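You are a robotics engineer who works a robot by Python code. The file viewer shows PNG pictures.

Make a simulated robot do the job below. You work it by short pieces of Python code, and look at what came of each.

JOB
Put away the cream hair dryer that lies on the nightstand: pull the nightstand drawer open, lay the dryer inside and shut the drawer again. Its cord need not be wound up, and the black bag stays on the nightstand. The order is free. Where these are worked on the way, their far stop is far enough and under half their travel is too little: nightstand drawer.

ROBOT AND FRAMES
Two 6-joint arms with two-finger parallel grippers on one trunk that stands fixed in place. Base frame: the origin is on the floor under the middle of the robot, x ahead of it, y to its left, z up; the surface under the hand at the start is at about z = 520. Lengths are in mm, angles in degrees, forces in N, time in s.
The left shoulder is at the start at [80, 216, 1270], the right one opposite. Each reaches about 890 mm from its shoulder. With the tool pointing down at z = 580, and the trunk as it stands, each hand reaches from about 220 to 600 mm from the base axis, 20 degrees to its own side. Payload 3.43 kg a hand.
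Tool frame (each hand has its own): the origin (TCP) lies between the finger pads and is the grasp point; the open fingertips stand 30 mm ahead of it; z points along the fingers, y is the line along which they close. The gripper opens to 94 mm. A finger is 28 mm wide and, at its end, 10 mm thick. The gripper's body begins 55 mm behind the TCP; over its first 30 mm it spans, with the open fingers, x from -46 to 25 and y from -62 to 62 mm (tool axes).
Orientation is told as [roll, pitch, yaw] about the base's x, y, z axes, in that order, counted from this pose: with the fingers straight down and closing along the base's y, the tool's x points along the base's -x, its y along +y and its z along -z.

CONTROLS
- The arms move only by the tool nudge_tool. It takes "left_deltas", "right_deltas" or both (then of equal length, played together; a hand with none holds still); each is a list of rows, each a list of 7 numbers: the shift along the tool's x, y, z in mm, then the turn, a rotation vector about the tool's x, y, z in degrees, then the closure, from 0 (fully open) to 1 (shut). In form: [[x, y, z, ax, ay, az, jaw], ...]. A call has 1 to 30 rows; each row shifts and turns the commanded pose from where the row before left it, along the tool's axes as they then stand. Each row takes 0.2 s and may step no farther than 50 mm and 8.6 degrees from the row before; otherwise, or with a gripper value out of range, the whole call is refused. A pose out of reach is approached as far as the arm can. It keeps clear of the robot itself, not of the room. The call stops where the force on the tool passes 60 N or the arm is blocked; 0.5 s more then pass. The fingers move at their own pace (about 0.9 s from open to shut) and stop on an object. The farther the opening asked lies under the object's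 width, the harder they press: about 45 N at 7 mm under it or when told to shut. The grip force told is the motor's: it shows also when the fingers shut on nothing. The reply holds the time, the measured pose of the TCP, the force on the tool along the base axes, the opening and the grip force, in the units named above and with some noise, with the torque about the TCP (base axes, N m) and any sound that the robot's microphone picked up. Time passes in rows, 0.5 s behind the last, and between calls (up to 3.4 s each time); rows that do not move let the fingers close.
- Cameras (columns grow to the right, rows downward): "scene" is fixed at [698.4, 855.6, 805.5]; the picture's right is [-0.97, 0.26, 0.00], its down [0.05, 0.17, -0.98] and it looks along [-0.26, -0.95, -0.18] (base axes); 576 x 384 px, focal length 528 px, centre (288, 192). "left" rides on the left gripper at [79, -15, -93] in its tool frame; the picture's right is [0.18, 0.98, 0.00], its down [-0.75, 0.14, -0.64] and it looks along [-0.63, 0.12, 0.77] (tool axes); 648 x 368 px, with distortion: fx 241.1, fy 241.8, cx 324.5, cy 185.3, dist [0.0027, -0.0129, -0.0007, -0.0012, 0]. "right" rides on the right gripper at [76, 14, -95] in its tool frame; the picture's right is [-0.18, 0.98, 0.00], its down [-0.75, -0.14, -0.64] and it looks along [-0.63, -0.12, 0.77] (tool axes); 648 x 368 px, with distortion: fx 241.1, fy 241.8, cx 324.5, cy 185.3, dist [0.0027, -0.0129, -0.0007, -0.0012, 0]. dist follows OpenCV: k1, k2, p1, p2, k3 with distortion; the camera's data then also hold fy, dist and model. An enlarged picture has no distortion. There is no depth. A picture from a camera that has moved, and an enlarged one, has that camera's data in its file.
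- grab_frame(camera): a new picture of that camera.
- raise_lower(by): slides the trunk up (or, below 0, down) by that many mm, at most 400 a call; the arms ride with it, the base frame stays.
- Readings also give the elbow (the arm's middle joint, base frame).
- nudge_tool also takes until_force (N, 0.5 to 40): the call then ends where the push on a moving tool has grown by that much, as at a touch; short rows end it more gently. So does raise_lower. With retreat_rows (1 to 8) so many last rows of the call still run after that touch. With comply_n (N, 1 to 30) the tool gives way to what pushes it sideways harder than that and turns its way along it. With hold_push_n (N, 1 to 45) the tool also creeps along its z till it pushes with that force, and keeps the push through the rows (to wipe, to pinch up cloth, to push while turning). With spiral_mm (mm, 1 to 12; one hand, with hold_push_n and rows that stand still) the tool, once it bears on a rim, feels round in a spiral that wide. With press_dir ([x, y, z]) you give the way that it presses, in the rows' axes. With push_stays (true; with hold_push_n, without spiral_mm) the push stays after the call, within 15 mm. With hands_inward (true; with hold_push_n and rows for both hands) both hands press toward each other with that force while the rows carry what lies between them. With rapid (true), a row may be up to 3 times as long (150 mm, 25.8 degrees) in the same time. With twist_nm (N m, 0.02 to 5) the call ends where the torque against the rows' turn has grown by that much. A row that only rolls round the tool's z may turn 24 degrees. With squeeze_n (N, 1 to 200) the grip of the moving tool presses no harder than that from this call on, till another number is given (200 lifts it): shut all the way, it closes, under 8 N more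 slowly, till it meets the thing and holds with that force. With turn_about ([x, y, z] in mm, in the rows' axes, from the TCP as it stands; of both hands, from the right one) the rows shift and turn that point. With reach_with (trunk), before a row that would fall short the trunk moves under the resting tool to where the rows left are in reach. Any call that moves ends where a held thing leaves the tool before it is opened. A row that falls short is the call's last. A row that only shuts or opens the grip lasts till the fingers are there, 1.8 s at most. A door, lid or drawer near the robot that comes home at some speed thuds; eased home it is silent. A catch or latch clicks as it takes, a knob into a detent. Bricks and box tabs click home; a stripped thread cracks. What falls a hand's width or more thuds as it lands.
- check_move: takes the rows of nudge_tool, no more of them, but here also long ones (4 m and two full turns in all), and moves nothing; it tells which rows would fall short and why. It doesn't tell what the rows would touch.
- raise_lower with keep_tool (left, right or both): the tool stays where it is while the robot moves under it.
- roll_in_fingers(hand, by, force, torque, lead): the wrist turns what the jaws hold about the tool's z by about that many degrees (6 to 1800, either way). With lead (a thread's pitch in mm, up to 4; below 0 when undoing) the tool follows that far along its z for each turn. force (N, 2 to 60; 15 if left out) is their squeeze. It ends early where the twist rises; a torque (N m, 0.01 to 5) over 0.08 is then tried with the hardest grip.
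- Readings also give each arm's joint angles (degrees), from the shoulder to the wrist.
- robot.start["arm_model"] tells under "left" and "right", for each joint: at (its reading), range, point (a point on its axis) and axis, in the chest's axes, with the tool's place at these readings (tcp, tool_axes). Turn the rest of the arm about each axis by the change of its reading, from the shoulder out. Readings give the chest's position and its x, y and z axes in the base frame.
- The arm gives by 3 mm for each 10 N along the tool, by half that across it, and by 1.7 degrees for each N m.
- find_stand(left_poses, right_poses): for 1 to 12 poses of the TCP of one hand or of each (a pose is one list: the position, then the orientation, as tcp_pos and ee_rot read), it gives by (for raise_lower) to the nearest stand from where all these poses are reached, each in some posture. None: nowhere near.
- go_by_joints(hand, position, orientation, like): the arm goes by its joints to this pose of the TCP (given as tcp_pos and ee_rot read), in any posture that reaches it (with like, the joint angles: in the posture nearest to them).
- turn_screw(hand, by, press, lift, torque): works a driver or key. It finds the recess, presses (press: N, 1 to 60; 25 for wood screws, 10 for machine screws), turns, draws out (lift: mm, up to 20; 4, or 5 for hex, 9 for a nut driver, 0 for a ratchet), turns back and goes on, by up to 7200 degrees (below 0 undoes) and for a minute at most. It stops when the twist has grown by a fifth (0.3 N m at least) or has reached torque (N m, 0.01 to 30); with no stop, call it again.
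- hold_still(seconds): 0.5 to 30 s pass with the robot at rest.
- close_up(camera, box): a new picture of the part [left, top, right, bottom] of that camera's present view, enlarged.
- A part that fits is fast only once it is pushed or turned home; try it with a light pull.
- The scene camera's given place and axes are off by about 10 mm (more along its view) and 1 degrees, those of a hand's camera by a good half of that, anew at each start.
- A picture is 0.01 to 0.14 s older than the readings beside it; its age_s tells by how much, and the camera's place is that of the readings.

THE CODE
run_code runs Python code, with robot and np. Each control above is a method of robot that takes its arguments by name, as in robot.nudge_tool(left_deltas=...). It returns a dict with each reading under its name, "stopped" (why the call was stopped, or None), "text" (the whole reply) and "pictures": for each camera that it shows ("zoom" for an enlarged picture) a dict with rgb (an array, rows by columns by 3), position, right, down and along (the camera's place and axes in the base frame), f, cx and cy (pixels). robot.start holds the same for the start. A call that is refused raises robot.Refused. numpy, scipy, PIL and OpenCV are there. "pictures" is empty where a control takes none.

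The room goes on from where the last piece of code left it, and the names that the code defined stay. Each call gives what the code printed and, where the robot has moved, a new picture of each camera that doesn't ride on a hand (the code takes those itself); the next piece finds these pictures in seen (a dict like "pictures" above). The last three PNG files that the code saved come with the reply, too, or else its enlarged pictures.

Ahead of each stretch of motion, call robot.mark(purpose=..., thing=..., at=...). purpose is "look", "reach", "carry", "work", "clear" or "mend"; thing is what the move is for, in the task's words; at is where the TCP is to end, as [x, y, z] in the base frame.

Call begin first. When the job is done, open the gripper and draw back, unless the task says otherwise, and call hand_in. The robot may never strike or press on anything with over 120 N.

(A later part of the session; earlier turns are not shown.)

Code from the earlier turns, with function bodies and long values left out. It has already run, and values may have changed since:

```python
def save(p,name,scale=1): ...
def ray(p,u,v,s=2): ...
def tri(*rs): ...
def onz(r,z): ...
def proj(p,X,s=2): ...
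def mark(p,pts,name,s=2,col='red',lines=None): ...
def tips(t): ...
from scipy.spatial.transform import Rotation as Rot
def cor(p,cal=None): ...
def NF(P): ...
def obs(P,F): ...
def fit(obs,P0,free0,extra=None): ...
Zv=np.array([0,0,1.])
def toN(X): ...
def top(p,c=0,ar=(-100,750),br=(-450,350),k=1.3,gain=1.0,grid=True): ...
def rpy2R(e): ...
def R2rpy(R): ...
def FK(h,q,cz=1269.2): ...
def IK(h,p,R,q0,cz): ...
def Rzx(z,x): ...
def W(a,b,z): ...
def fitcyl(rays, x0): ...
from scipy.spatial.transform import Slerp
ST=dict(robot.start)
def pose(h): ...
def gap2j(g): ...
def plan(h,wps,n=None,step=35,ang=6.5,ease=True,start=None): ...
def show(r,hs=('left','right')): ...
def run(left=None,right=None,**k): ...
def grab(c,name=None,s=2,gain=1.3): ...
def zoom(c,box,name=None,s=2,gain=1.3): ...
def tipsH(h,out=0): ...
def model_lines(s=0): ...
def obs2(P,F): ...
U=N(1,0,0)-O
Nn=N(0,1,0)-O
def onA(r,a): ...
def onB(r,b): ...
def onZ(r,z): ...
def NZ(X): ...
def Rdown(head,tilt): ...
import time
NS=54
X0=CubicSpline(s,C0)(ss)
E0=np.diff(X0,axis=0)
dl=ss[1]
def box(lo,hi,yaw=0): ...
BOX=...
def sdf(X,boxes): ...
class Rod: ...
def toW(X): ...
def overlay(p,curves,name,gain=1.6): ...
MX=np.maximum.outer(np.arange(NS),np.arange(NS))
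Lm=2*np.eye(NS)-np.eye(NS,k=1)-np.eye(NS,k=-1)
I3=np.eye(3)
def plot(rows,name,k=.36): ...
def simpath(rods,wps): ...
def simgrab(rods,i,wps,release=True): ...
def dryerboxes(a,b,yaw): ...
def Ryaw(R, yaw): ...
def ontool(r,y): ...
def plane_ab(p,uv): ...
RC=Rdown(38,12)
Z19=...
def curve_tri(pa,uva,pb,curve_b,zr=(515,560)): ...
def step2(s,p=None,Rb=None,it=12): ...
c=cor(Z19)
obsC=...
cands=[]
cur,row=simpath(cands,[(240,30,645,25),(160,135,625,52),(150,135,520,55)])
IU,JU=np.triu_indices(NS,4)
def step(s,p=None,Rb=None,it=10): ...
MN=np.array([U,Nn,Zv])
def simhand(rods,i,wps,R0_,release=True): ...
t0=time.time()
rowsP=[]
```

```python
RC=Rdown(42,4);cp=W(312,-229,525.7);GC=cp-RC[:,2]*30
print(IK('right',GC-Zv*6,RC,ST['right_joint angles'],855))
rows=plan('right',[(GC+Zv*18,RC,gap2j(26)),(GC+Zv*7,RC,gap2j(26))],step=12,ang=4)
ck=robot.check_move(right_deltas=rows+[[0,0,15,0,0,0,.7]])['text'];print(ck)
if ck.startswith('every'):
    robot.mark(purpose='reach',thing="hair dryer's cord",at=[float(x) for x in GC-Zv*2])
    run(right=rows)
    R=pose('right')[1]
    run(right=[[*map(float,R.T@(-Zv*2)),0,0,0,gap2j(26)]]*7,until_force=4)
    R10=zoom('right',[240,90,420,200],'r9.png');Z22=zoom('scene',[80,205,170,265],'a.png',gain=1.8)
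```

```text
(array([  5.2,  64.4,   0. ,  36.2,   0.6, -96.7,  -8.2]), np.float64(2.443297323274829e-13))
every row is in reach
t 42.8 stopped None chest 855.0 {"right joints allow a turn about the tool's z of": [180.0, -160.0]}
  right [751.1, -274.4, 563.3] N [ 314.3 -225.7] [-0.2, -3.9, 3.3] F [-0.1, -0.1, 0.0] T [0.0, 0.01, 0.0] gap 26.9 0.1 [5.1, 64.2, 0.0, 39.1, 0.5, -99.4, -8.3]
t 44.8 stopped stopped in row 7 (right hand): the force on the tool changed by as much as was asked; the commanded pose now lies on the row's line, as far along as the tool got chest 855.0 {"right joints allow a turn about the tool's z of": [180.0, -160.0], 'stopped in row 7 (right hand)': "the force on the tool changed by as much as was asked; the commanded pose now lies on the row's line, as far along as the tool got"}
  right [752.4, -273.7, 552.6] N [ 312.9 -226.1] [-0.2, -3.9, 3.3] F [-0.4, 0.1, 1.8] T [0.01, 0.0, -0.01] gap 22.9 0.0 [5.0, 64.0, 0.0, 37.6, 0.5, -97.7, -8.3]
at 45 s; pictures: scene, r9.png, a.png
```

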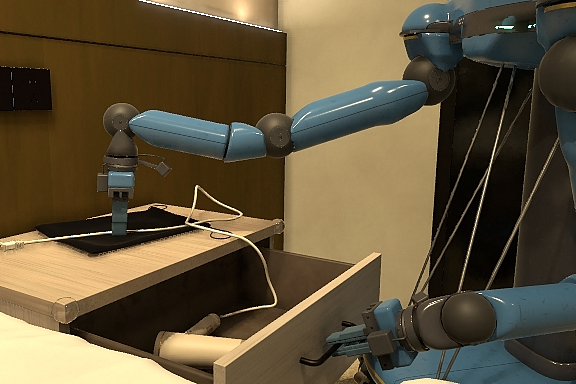

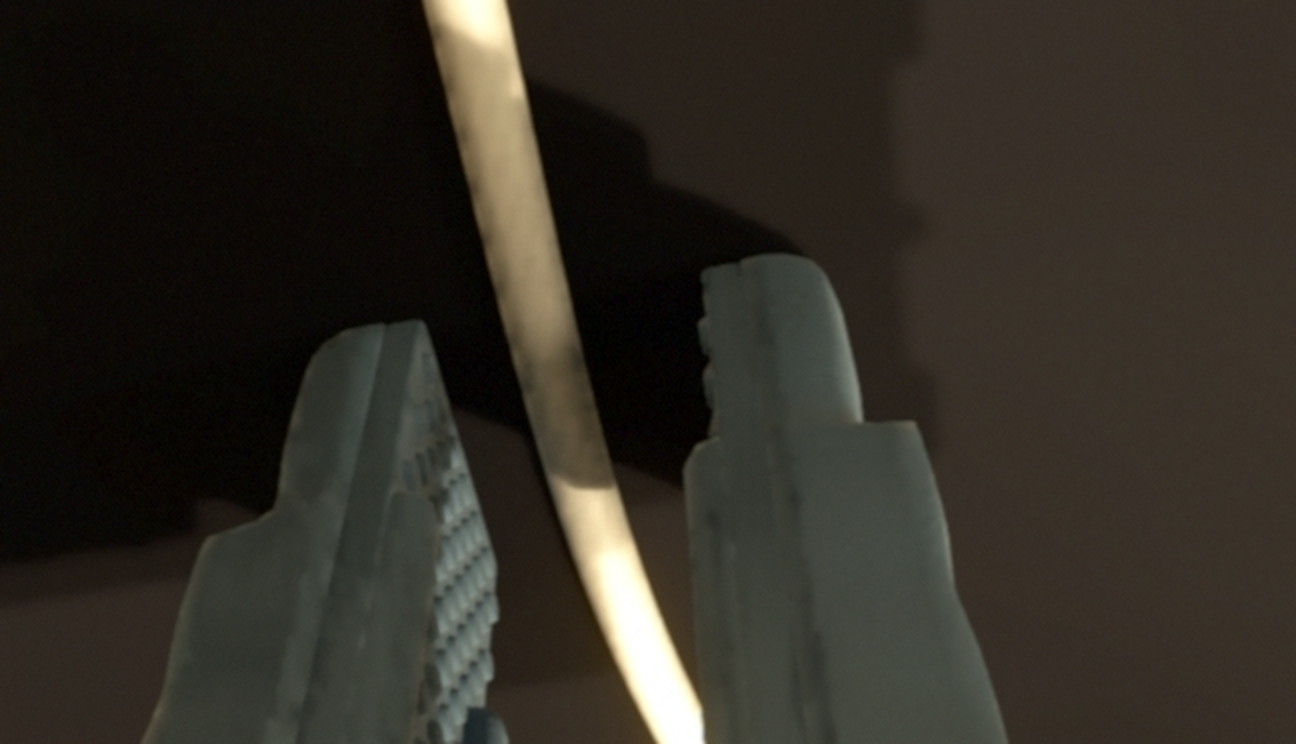

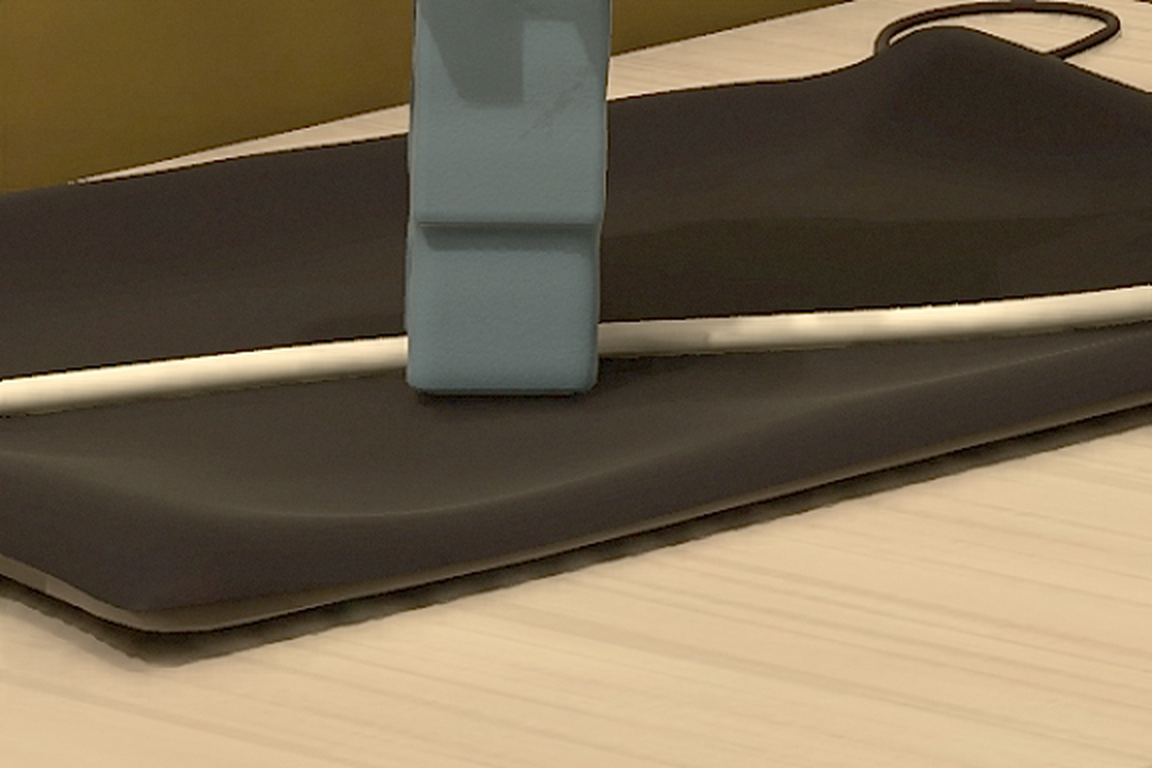

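```python
run(right=[[0,0,0,0,0,0,1.]],squeeze_n=20)
R11=zoom('right',[240,90,420,200],'r8.png');GCc,RCc=pose('right')
if 2<ST['right_finger_gap']<9:
    robot.mark(purpose='carry',thing="hair dryer's cord",at=[float(x) for x in W(270,95,440)])
    show(robot.raise_lower(by=80,keep_tool='left'))
    R12=grab('right','r9.png');Z23=zoom('scene',[0,110,410,384],'a.png',gain=1.6)
```

```text
t 45.9 stopped None chest 855.0 {'left_mean force': [0.16, -0.58, 1.17], 'right_mean force': [-0.12, -0.04, 1.12], "right joints allow a turn about the tool's z of": [180.0, -160.0]}
  right [752.4, -273.7, 552.7] N [ 312.9 -226.1] [0.0, -3.9, 3.4] F [-0.4, 0.2, 0.7] T [0.01, 0.0, -0.02] gap 4.7 29.5 [5.0, 64.2, 0.0, 37.4, 0.5, -97.7, -8.3]
t 47.6 stopped None chest 935.6 {}
  left [386.8, 107.9, 417.2] N [300.8 302.2] [-65.9, 0.1, 45.1] F [0.5, -3.9, 2.3] T [0.03, -0.16, 0.3] gap 9.6 44.8 [8.0, -26.8, 0.0, 106.4, 67.4, -52.0, 5.8]
  right [752.5, -272.2, 632.2] N [ 311.7 -225.1] [0.0, -3.9, 3.4] F [0.5, 0.0, 0.7] T [0.02, 0.01, -0.02] gap 5.4 19.2 [5.0, 64.1, 0.0, 37.3, 0.5, -97.6, -8.3]
at 48 s; pictures: scene, r8.png, r9.png, a.png
```

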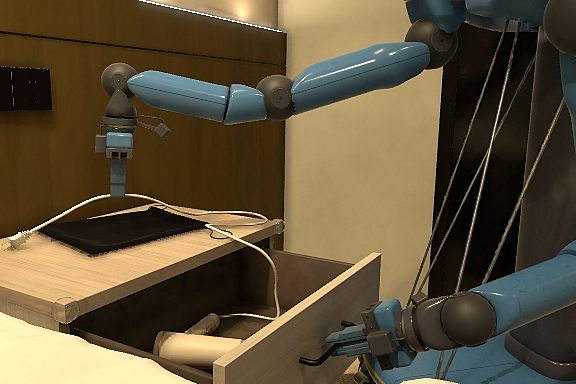

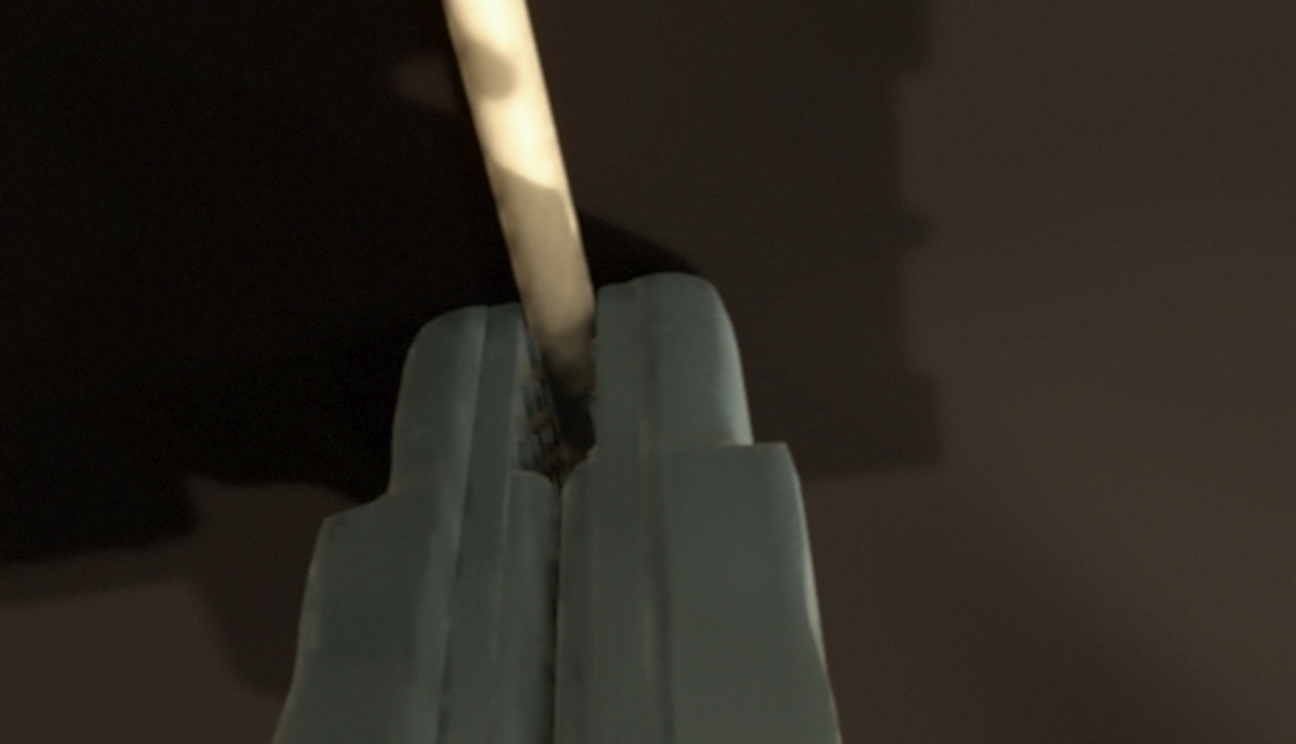

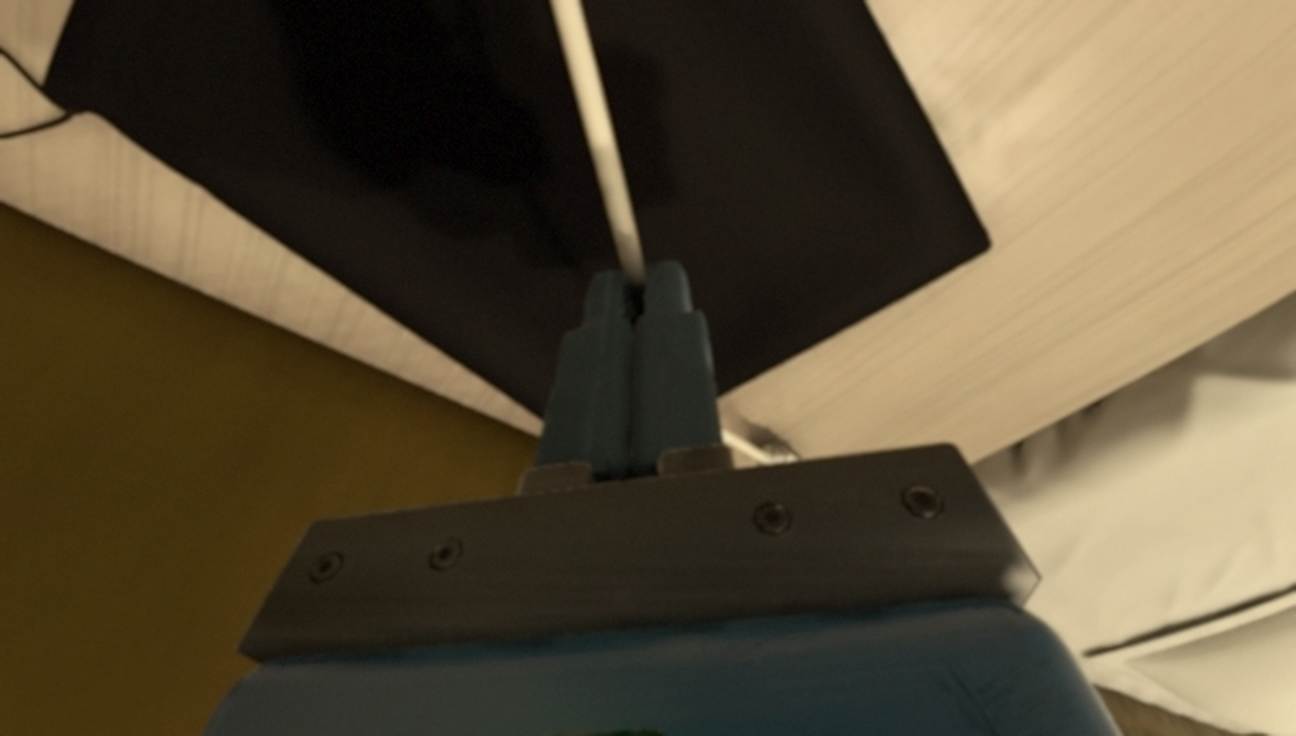

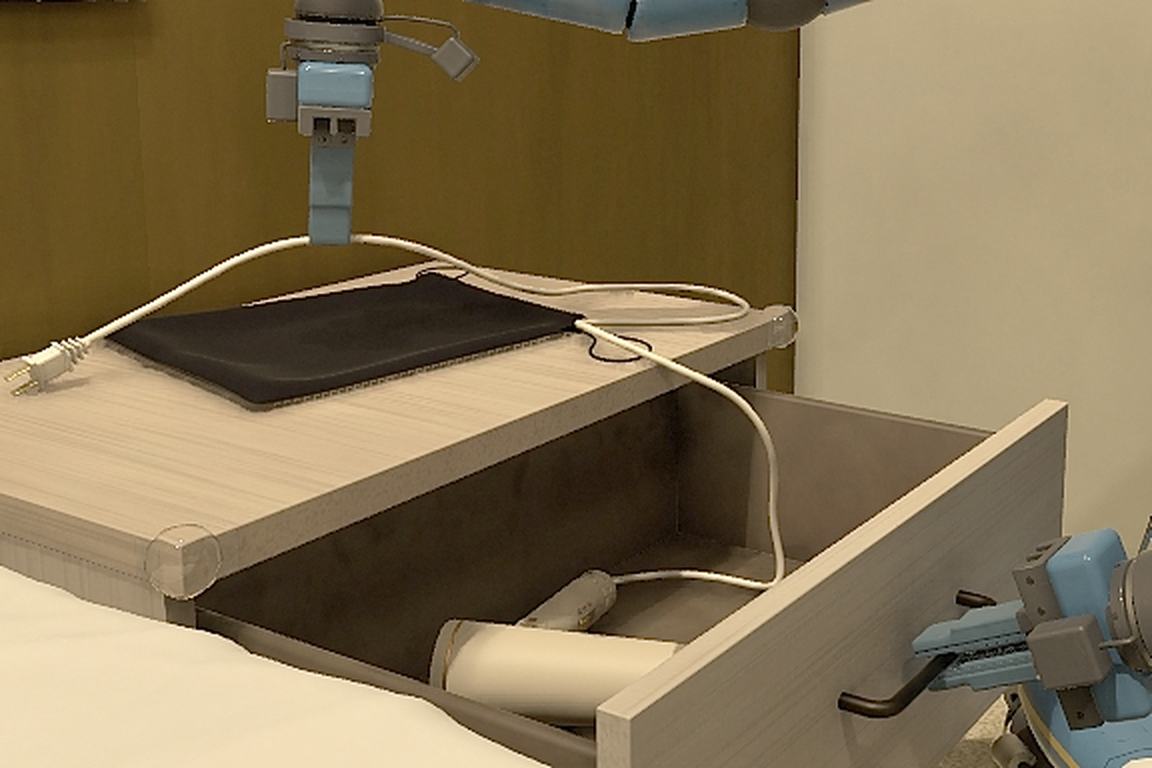

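```python
show(robot.raise_lower(by=165,keep_tool='left'))
Z24=zoom('scene',[0,70,470,384],'a.png',gain=1.6)
cur2,row=simhand(cur,45,[(312,-229,771,42,4)],RCc,release=False)
overlay(Z24,row[-1],'a.png')
```

```text
t 51.4 stopped None chest 1098.6 {}
  left [386.7, 108.0, 417.2] N [300.8 302.3] [-65.8, 0.1, 45.2] F [1.2, -1.3, 1.7] T [-0.12, -0.13, 0.03] gap 9.6 44.5 [7.9, -12.2, 0.0, 61.2, 94.2, -46.7, -34.3]
  right [752.2, -272.7, 796.3] N [ 312.3 -225.3] [0.0, -3.9, 3.4] F [0.0, 0.5, -1.0] T [-0.04, 0.03, 0.0] gap 5.4 19.3 [5.0, 64.1, 0.0, 37.3, 0.5, -97.6, -8.3]
at 51 s; pictures: scene, a.png
```

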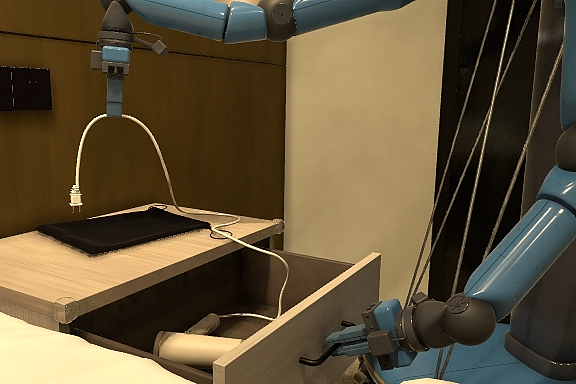

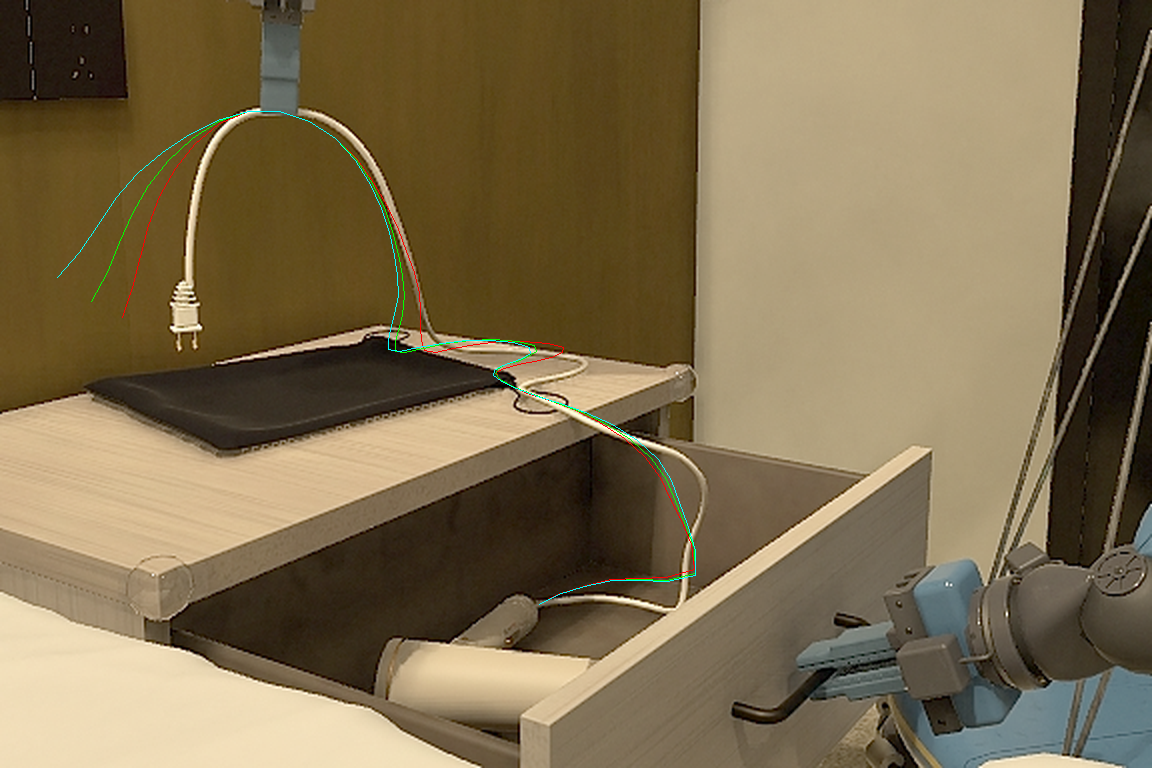

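```python
for rd,Lg in zip(cur2,(125,140,155)):
    rd.k=Lg**3/dl/dl;rd.w[-2:]=16;rd.w[-3]=4
    for _ in range(15): rd.step()
overlay(Z24,[rd.X() for rd in cur2],'a.png')
rowsP=[]
for wps in ([(320,-130,900,35,25),(230,170,950,5,42),(220,100,700,-10,20),(230,95,430,-15,10)],[(320,-130,900,35,25),(230,170,950,5,42),(160,90,620,-10,15),(260,95,420,-15,10)]):
    r2,row2=simhand(cur2,45,wps,RCc);rowsP.append(row2);print([round(X[:,2].max()) for X in row2[-1]])
plot(rowsP,'b.png')
def tipwp(a,b,z,hd,tl_,j=1): R=Rdown(hd,tl_);return (W(a,b,z)-R[:,2]*27,R,j)
rows=plan('right',[tipwp(*w) for w in wps[:2]],step=24,ang=4);print(len(rows),robot.check_move(right_deltas=rows)['text'])
```

```text
[455, 473, 473]
[403, 454, 391]
21 right hand would fall short: row 5, 6, 7, 8, 9, 10, 11, 12, 13, 15 (row 5: joint 5 at its end (1 is at the shoulder); short by 13.0 mm and 1.0 degrees; the last pose is in reach with the trunk moved by 50.0 mm; with reach_with the robot looks for a place from which the rows are in reach)
at 53 s; pictures: scene, a.png, b.png
```

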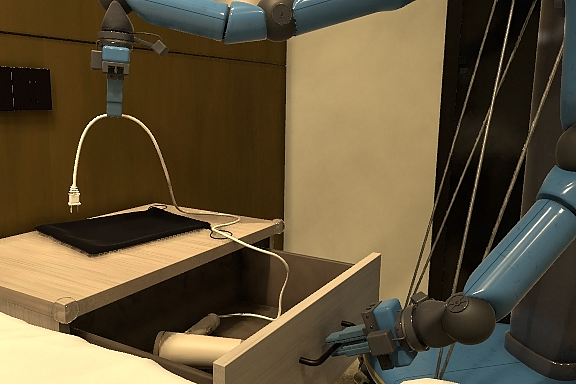

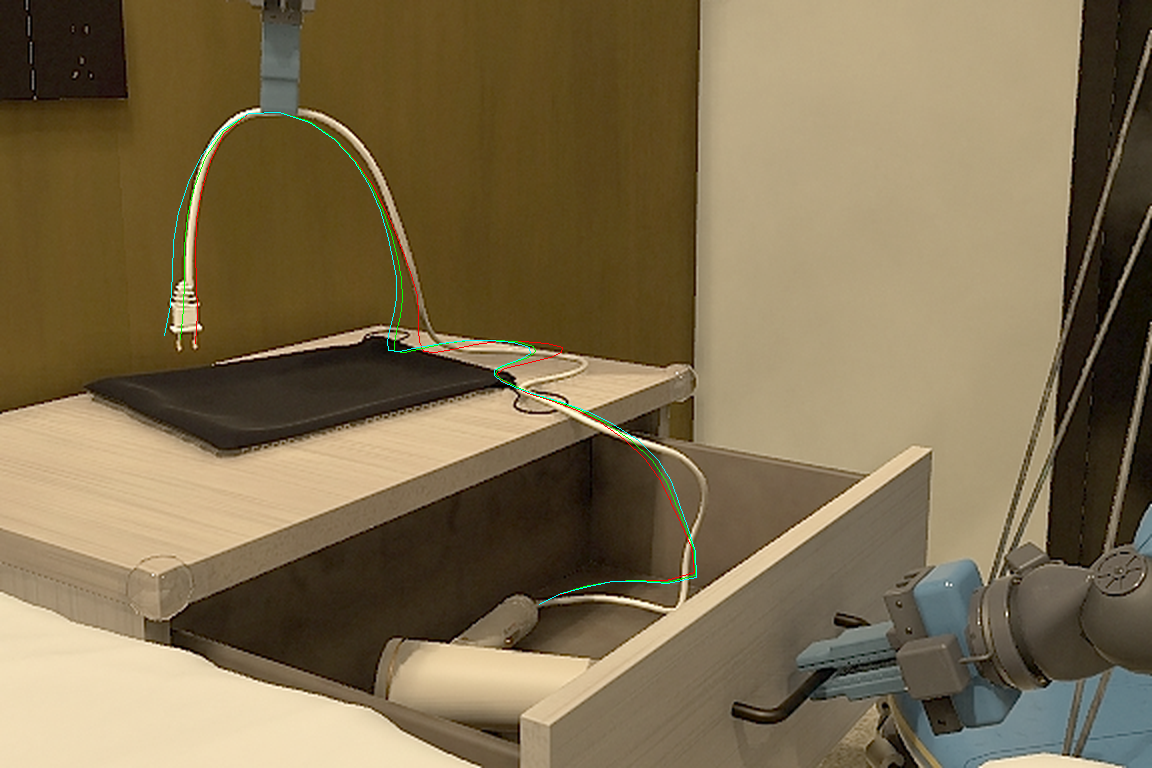

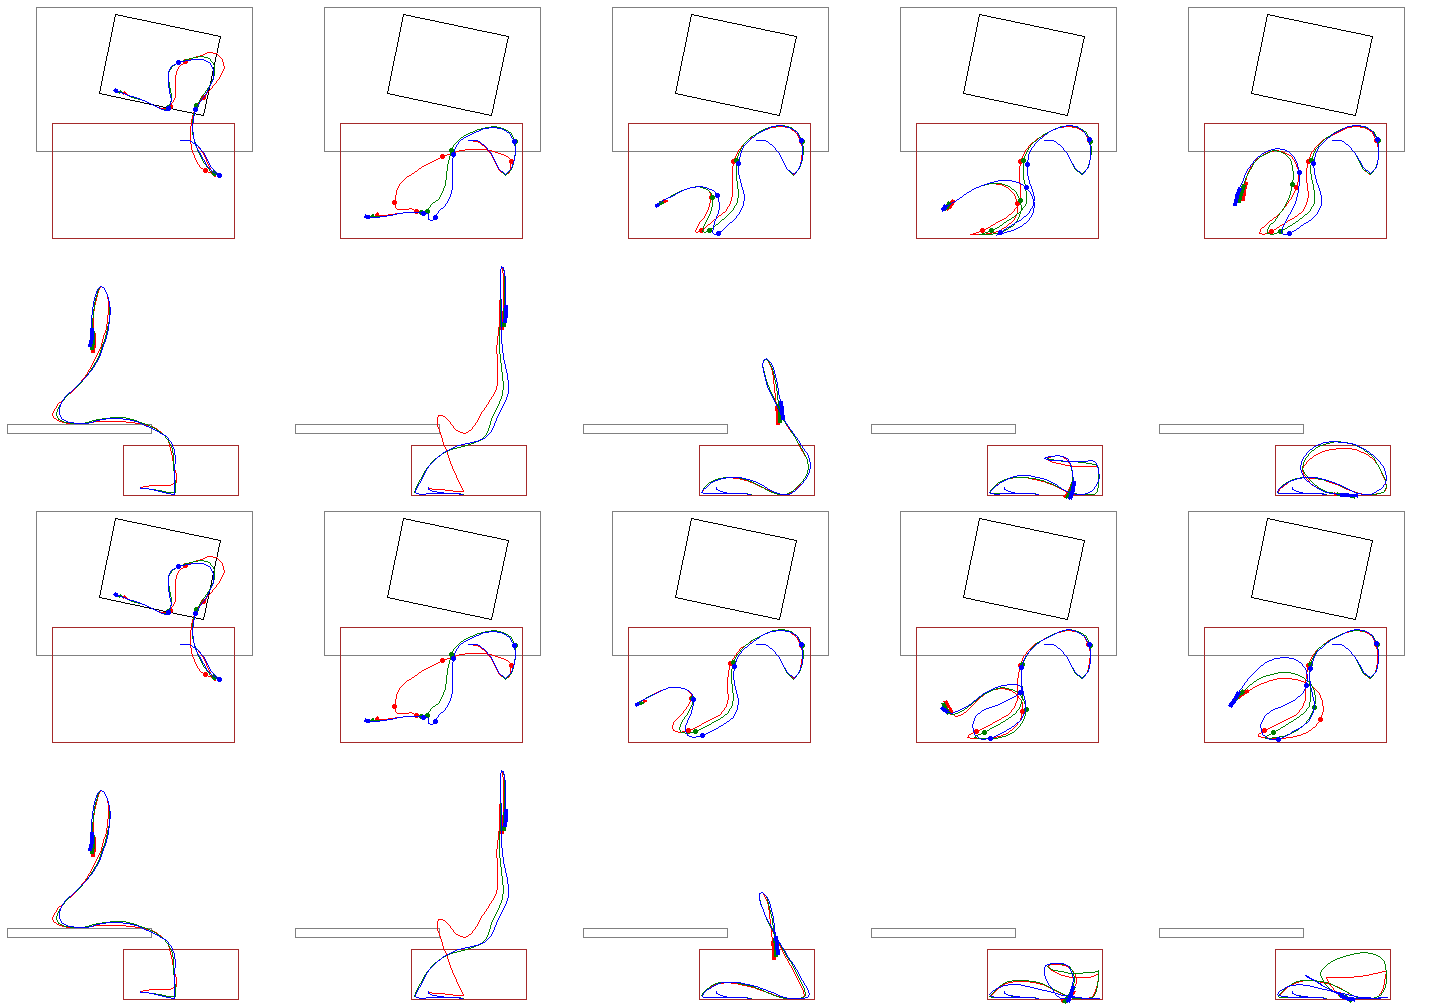

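```python
w1=(325,-130,900,35,33);w1b=(310,-30,940,27,42);w2=(220,185,965,8,50)
print(robot.check_move(right_deltas=plan('right',[tipwp(*w1),tipwp(*w1b),tipwp(*w2)],step=24,ang=4))['text'])
rows=plan('right',[tipwp(*w1),tipwp(*w1b)],step=22,ang=4);ck=robot.check_move(right_deltas=rows)['text'];print(ck)
if ck.startswith('every'):
    run(right=rows)
    Z25=zoom('scene',[0,70,470,384],'a.png',gain=1.6)
```

```text
right hand would fall short: row 10, 11, 14 (row 10: joint 5 at its end (1 is at the shoulder); short by 13.0 mm and 1.0 degrees; another posture of the arm reaches the last pose; with reach_with the robot looks for a place from which the rows are in reach)
right hand would fall short: row 11, 13 (row 11: joint 5 at its end (1 is at the shoulder); short by 22.0 mm and 2.0 degrees; the last pose is in reach with the trunk moved by 50.0 mm; with reach_with the robot looks for a place from which the rows are in reach)
at 53 s; pictures: scene
```

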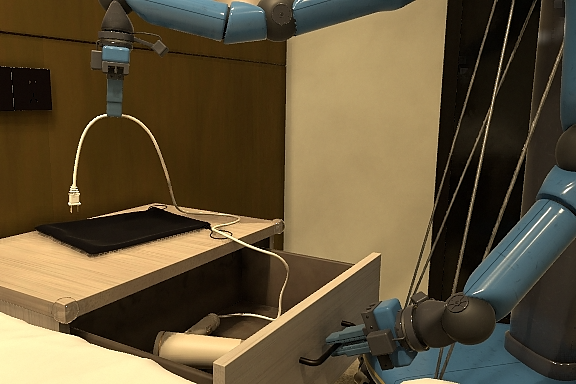

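```python
w1=(320,-130,895,35,36);w1b=(300,-30,930,27,48);w2=(210,185,955,8,55)
for w in (w1,w1b,w2): p_,R_,_=tipwp(*w);print(IK('right',p_,R_,ST['right_joint angles'],1098.6))
print(robot.check_move(right_deltas=plan('right',[tipwp(*w1),tipwp(*w1b),tipwp(*w2)],step=24,ang=4))['text'])
rows=plan('right',[tipwp(*w1),tipwp(*w1b)],step=22,ang=4);ck=robot.check_move(right_deltas=rows)['text'];print(ck)
if ck.startswith('every'):
    run(right=rows)
    Z25=zoom('scene',[0,70,470,384],'a.png',gain=1.6)
```

```text
(array([   2.4,   39. ,    0. ,  106.9,    7.8, -110.4,   -7.4]), np.float64(1.243654770767003e-13))
(array([  -5.4,   31.4,    0. ,  125.2,    9.9, -109. ,   -5.3]), np.float64(1.4200861843288415e-13))
(array([ -32.2,   29.9,    0. ,  129.8,    4.1, -104.8,   -1.8]), np.float64(4.486321867037983e-13))
every row is in reach
every row is in reach
t 56.4 stopped None chest 1098.6 {"right joints allow a turn about the tool's z of": [170.0, -160.0]}
  right [603.3, -132.5, 949.2] N [318.2 -20.8] [-0.1, -48.2, 17.8] F [0.2, -0.4, -0.1] T [-0.02, 0.02, 0.01] gap 5.4 19.0 [-5.5, 31.3, 0.0, 125.5, 9.6, -109.1, -5.2]
at 56 s; pictures: scene, a.png
```

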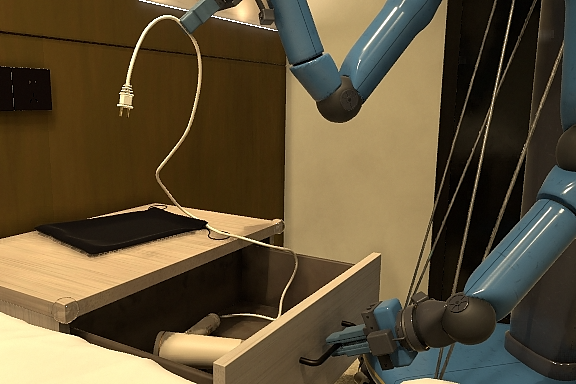

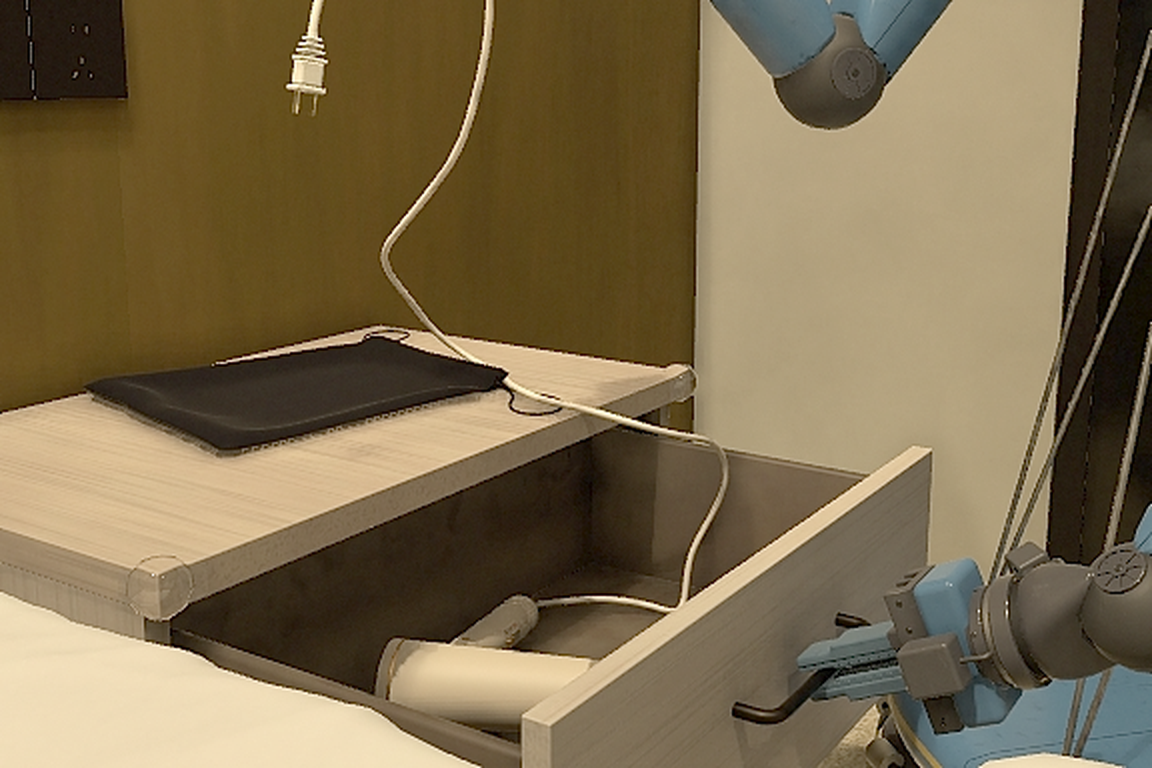

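```python
w2=(215,190,975,8,55)
rows=plan('right',[tipwp(275,75,965,18,53),tipwp(*w2)],step=20,ang=4);ck=robot.check_move(right_deltas=rows)['text'];print(ck)
if ck.startswith('every'):
    run(right=rows)
    Z26=zoom('scene',[0,70,470,384],'a.png',gain=1.6);R13=grab('right','r9.png')
```

```text
every row is in reach
t 62.7 stopped None chest 1098.6 {"right joints allow a turn about the tool's z of": [170.0, -170.0]}
  right [508.3, 73.8, 992.6] N [239.2 192.1] [0.2, -55.2, 37.2] F [-0.5, -0.5, -0.3] T [-0.01, -0.04, 0.01] gap 5.4 19.3 [-32.5, 32.4, 0.0, 131.5, 4.3, -108.7, -1.3]
at 63 s; pictures: scene, a.png, r9.png
```

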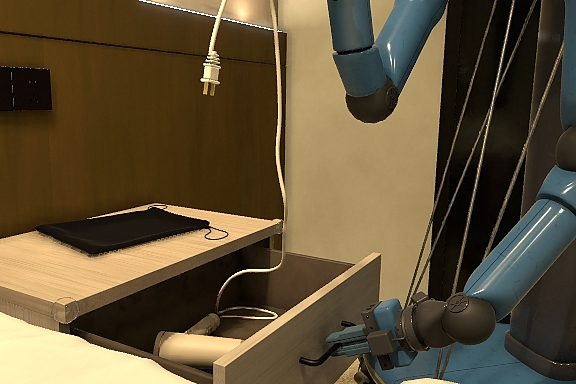

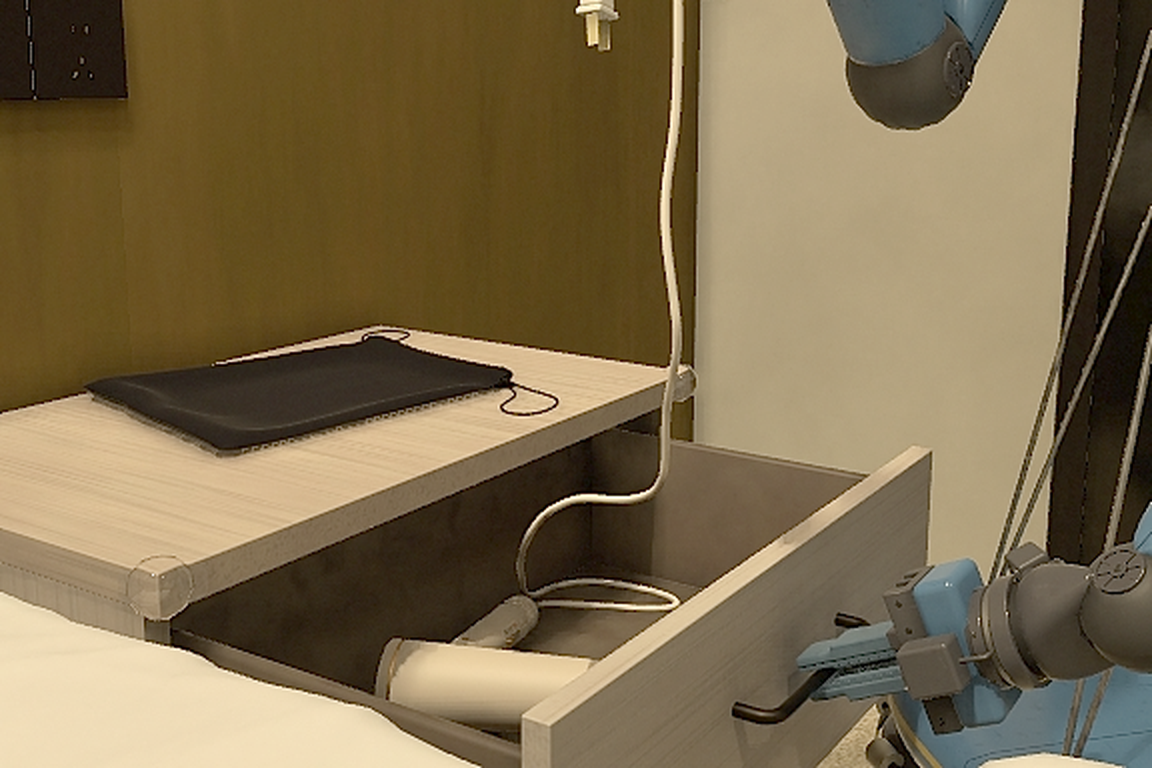

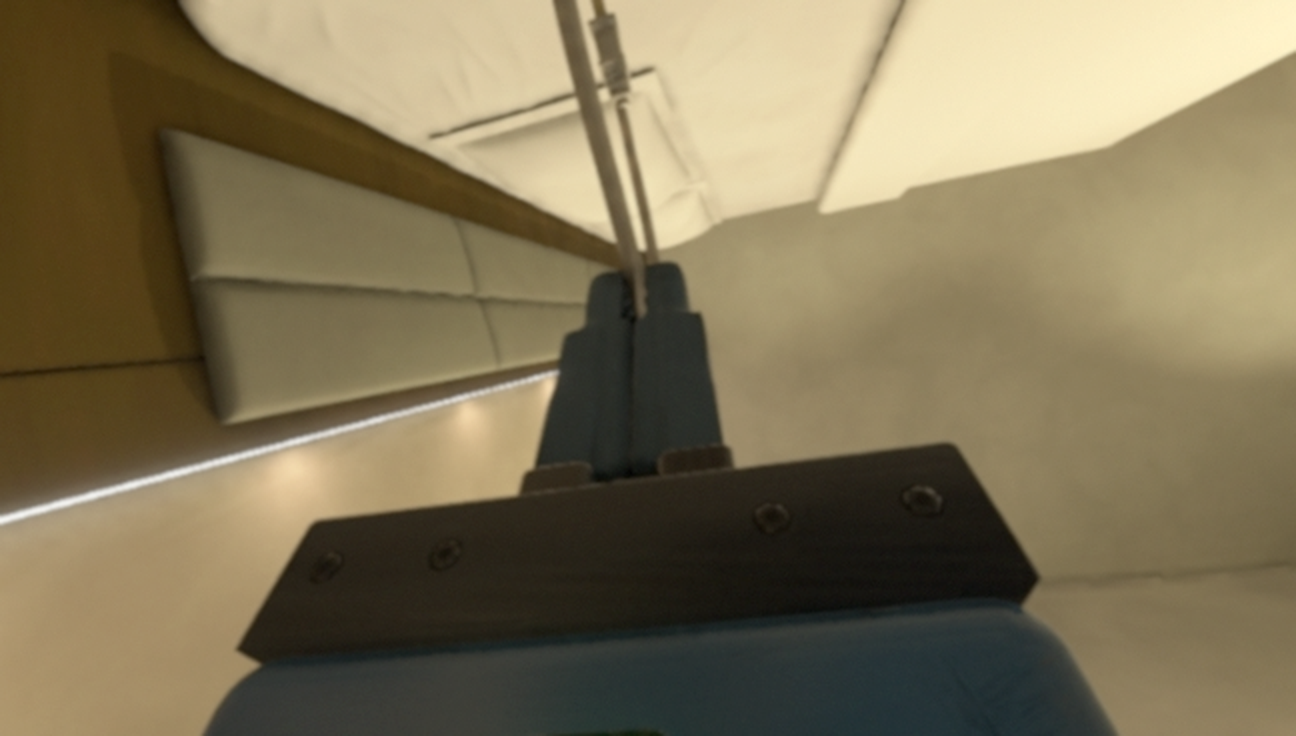

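```python
t0=time.time()
cur3,row=simhand(cur2,45,[w1,w1b,(275,75,965,18,53),w2],RCc,release=False)
for rd in cur3:
    for _ in range(20): rd.step()
overlay(Z26,[rd.X() for rd in cur3],'a.png')
Rn=Rdown(8,55);rowsP=[]
opts=[[(225,100,700,-10,25),(230,95,560,-15,15),(290,100,420,-20,10)],
      [(225,100,700,-10,25),(230,95,560,-10,15),(310,130,420,0,10)],
      [(260,100,700,-10,25),(280,90,560,-20,15),(330,90,400,-30,10)]]
for wps in opts:
    r2,row2=simhand(cur3,45,wps,Rn);rowsP.append(row2);print([round(X[:,2].max()) for X in row2[-1]])
plot(rowsP,'b.png');print(time.time()-t0)
```

```text
[428, 448, 518]
[429, 445, 518]
[431, 512, 449]
23.86744451522827
at 63 s; pictures: a.png, b.png
```

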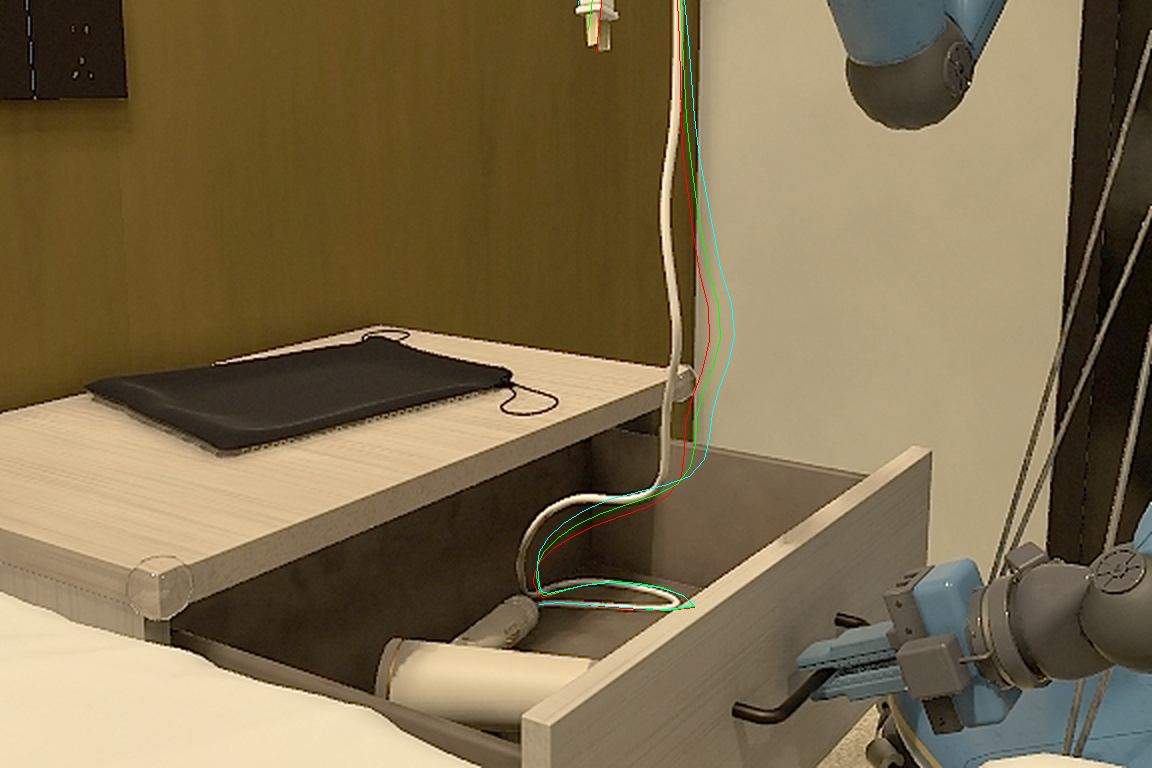

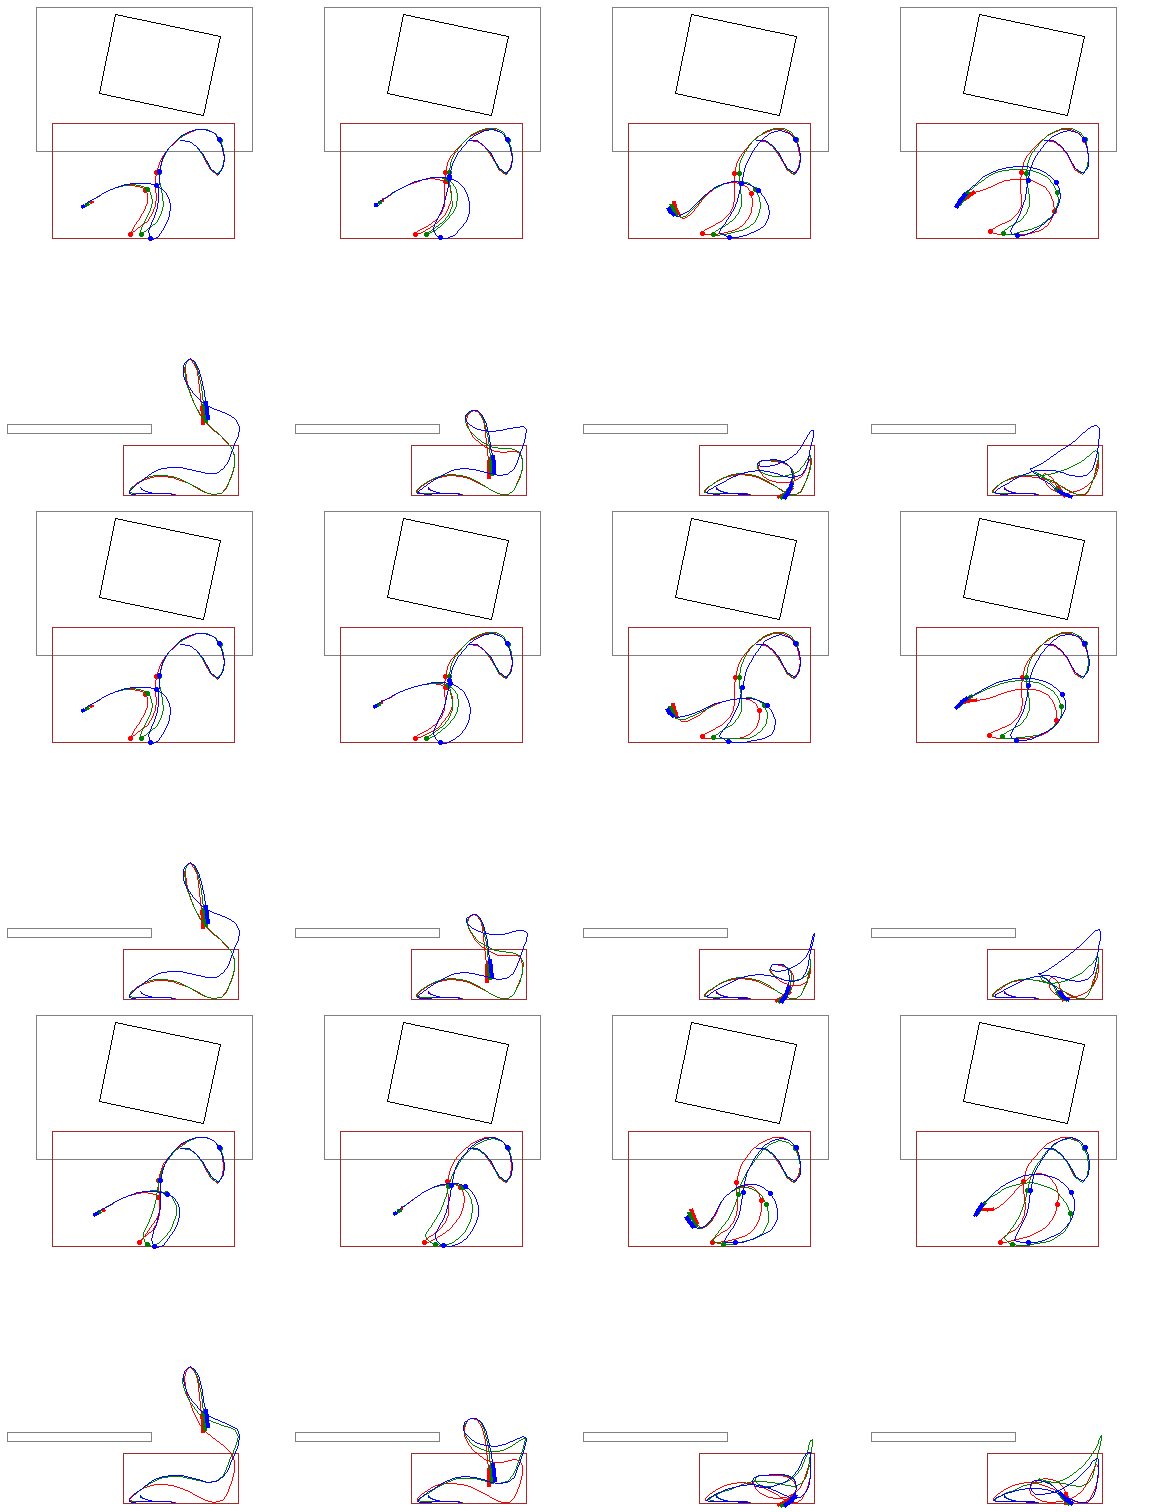

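```python
w3=[(230,100,850,-3,40),(235,70,720,-10,25),(238,80,630,-12,18)]
rows=plan('right',[tipwp(*w) for w in w3],step=20,ang=4);ck=robot.check_move(right_deltas=rows)['text'];print(len(rows),ck)
if ck.startswith('every'):
    run(right=rows)
    Z27=zoom('scene',[0,110,410,384],'a.png',gain=1.6);R14=grab('right','r9.png')
    cur4,row=simhand(cur3,45,w3,Rn,release=False);overlay(Z27,row[-1],'a.png')
```

```text
20 every row is in reach
t 70.9 stopped None chest 1098.6 {"right joints allow a turn about the tool's z of": [210.0, -130.0]}
  right [581.8, -12.0, 653.8] N [248.   79.5] [-0.1, -17.9, 56.9] F [0.5, -0.2, 0.6] T [0.01, 0.0, 0.01] gap 5.4 19.0 [-18.0, 23.5, 0.0, 85.2, 11.1, -94.4, -36.7]
at 71 s; pictures: scene, r9.png, a.png
```

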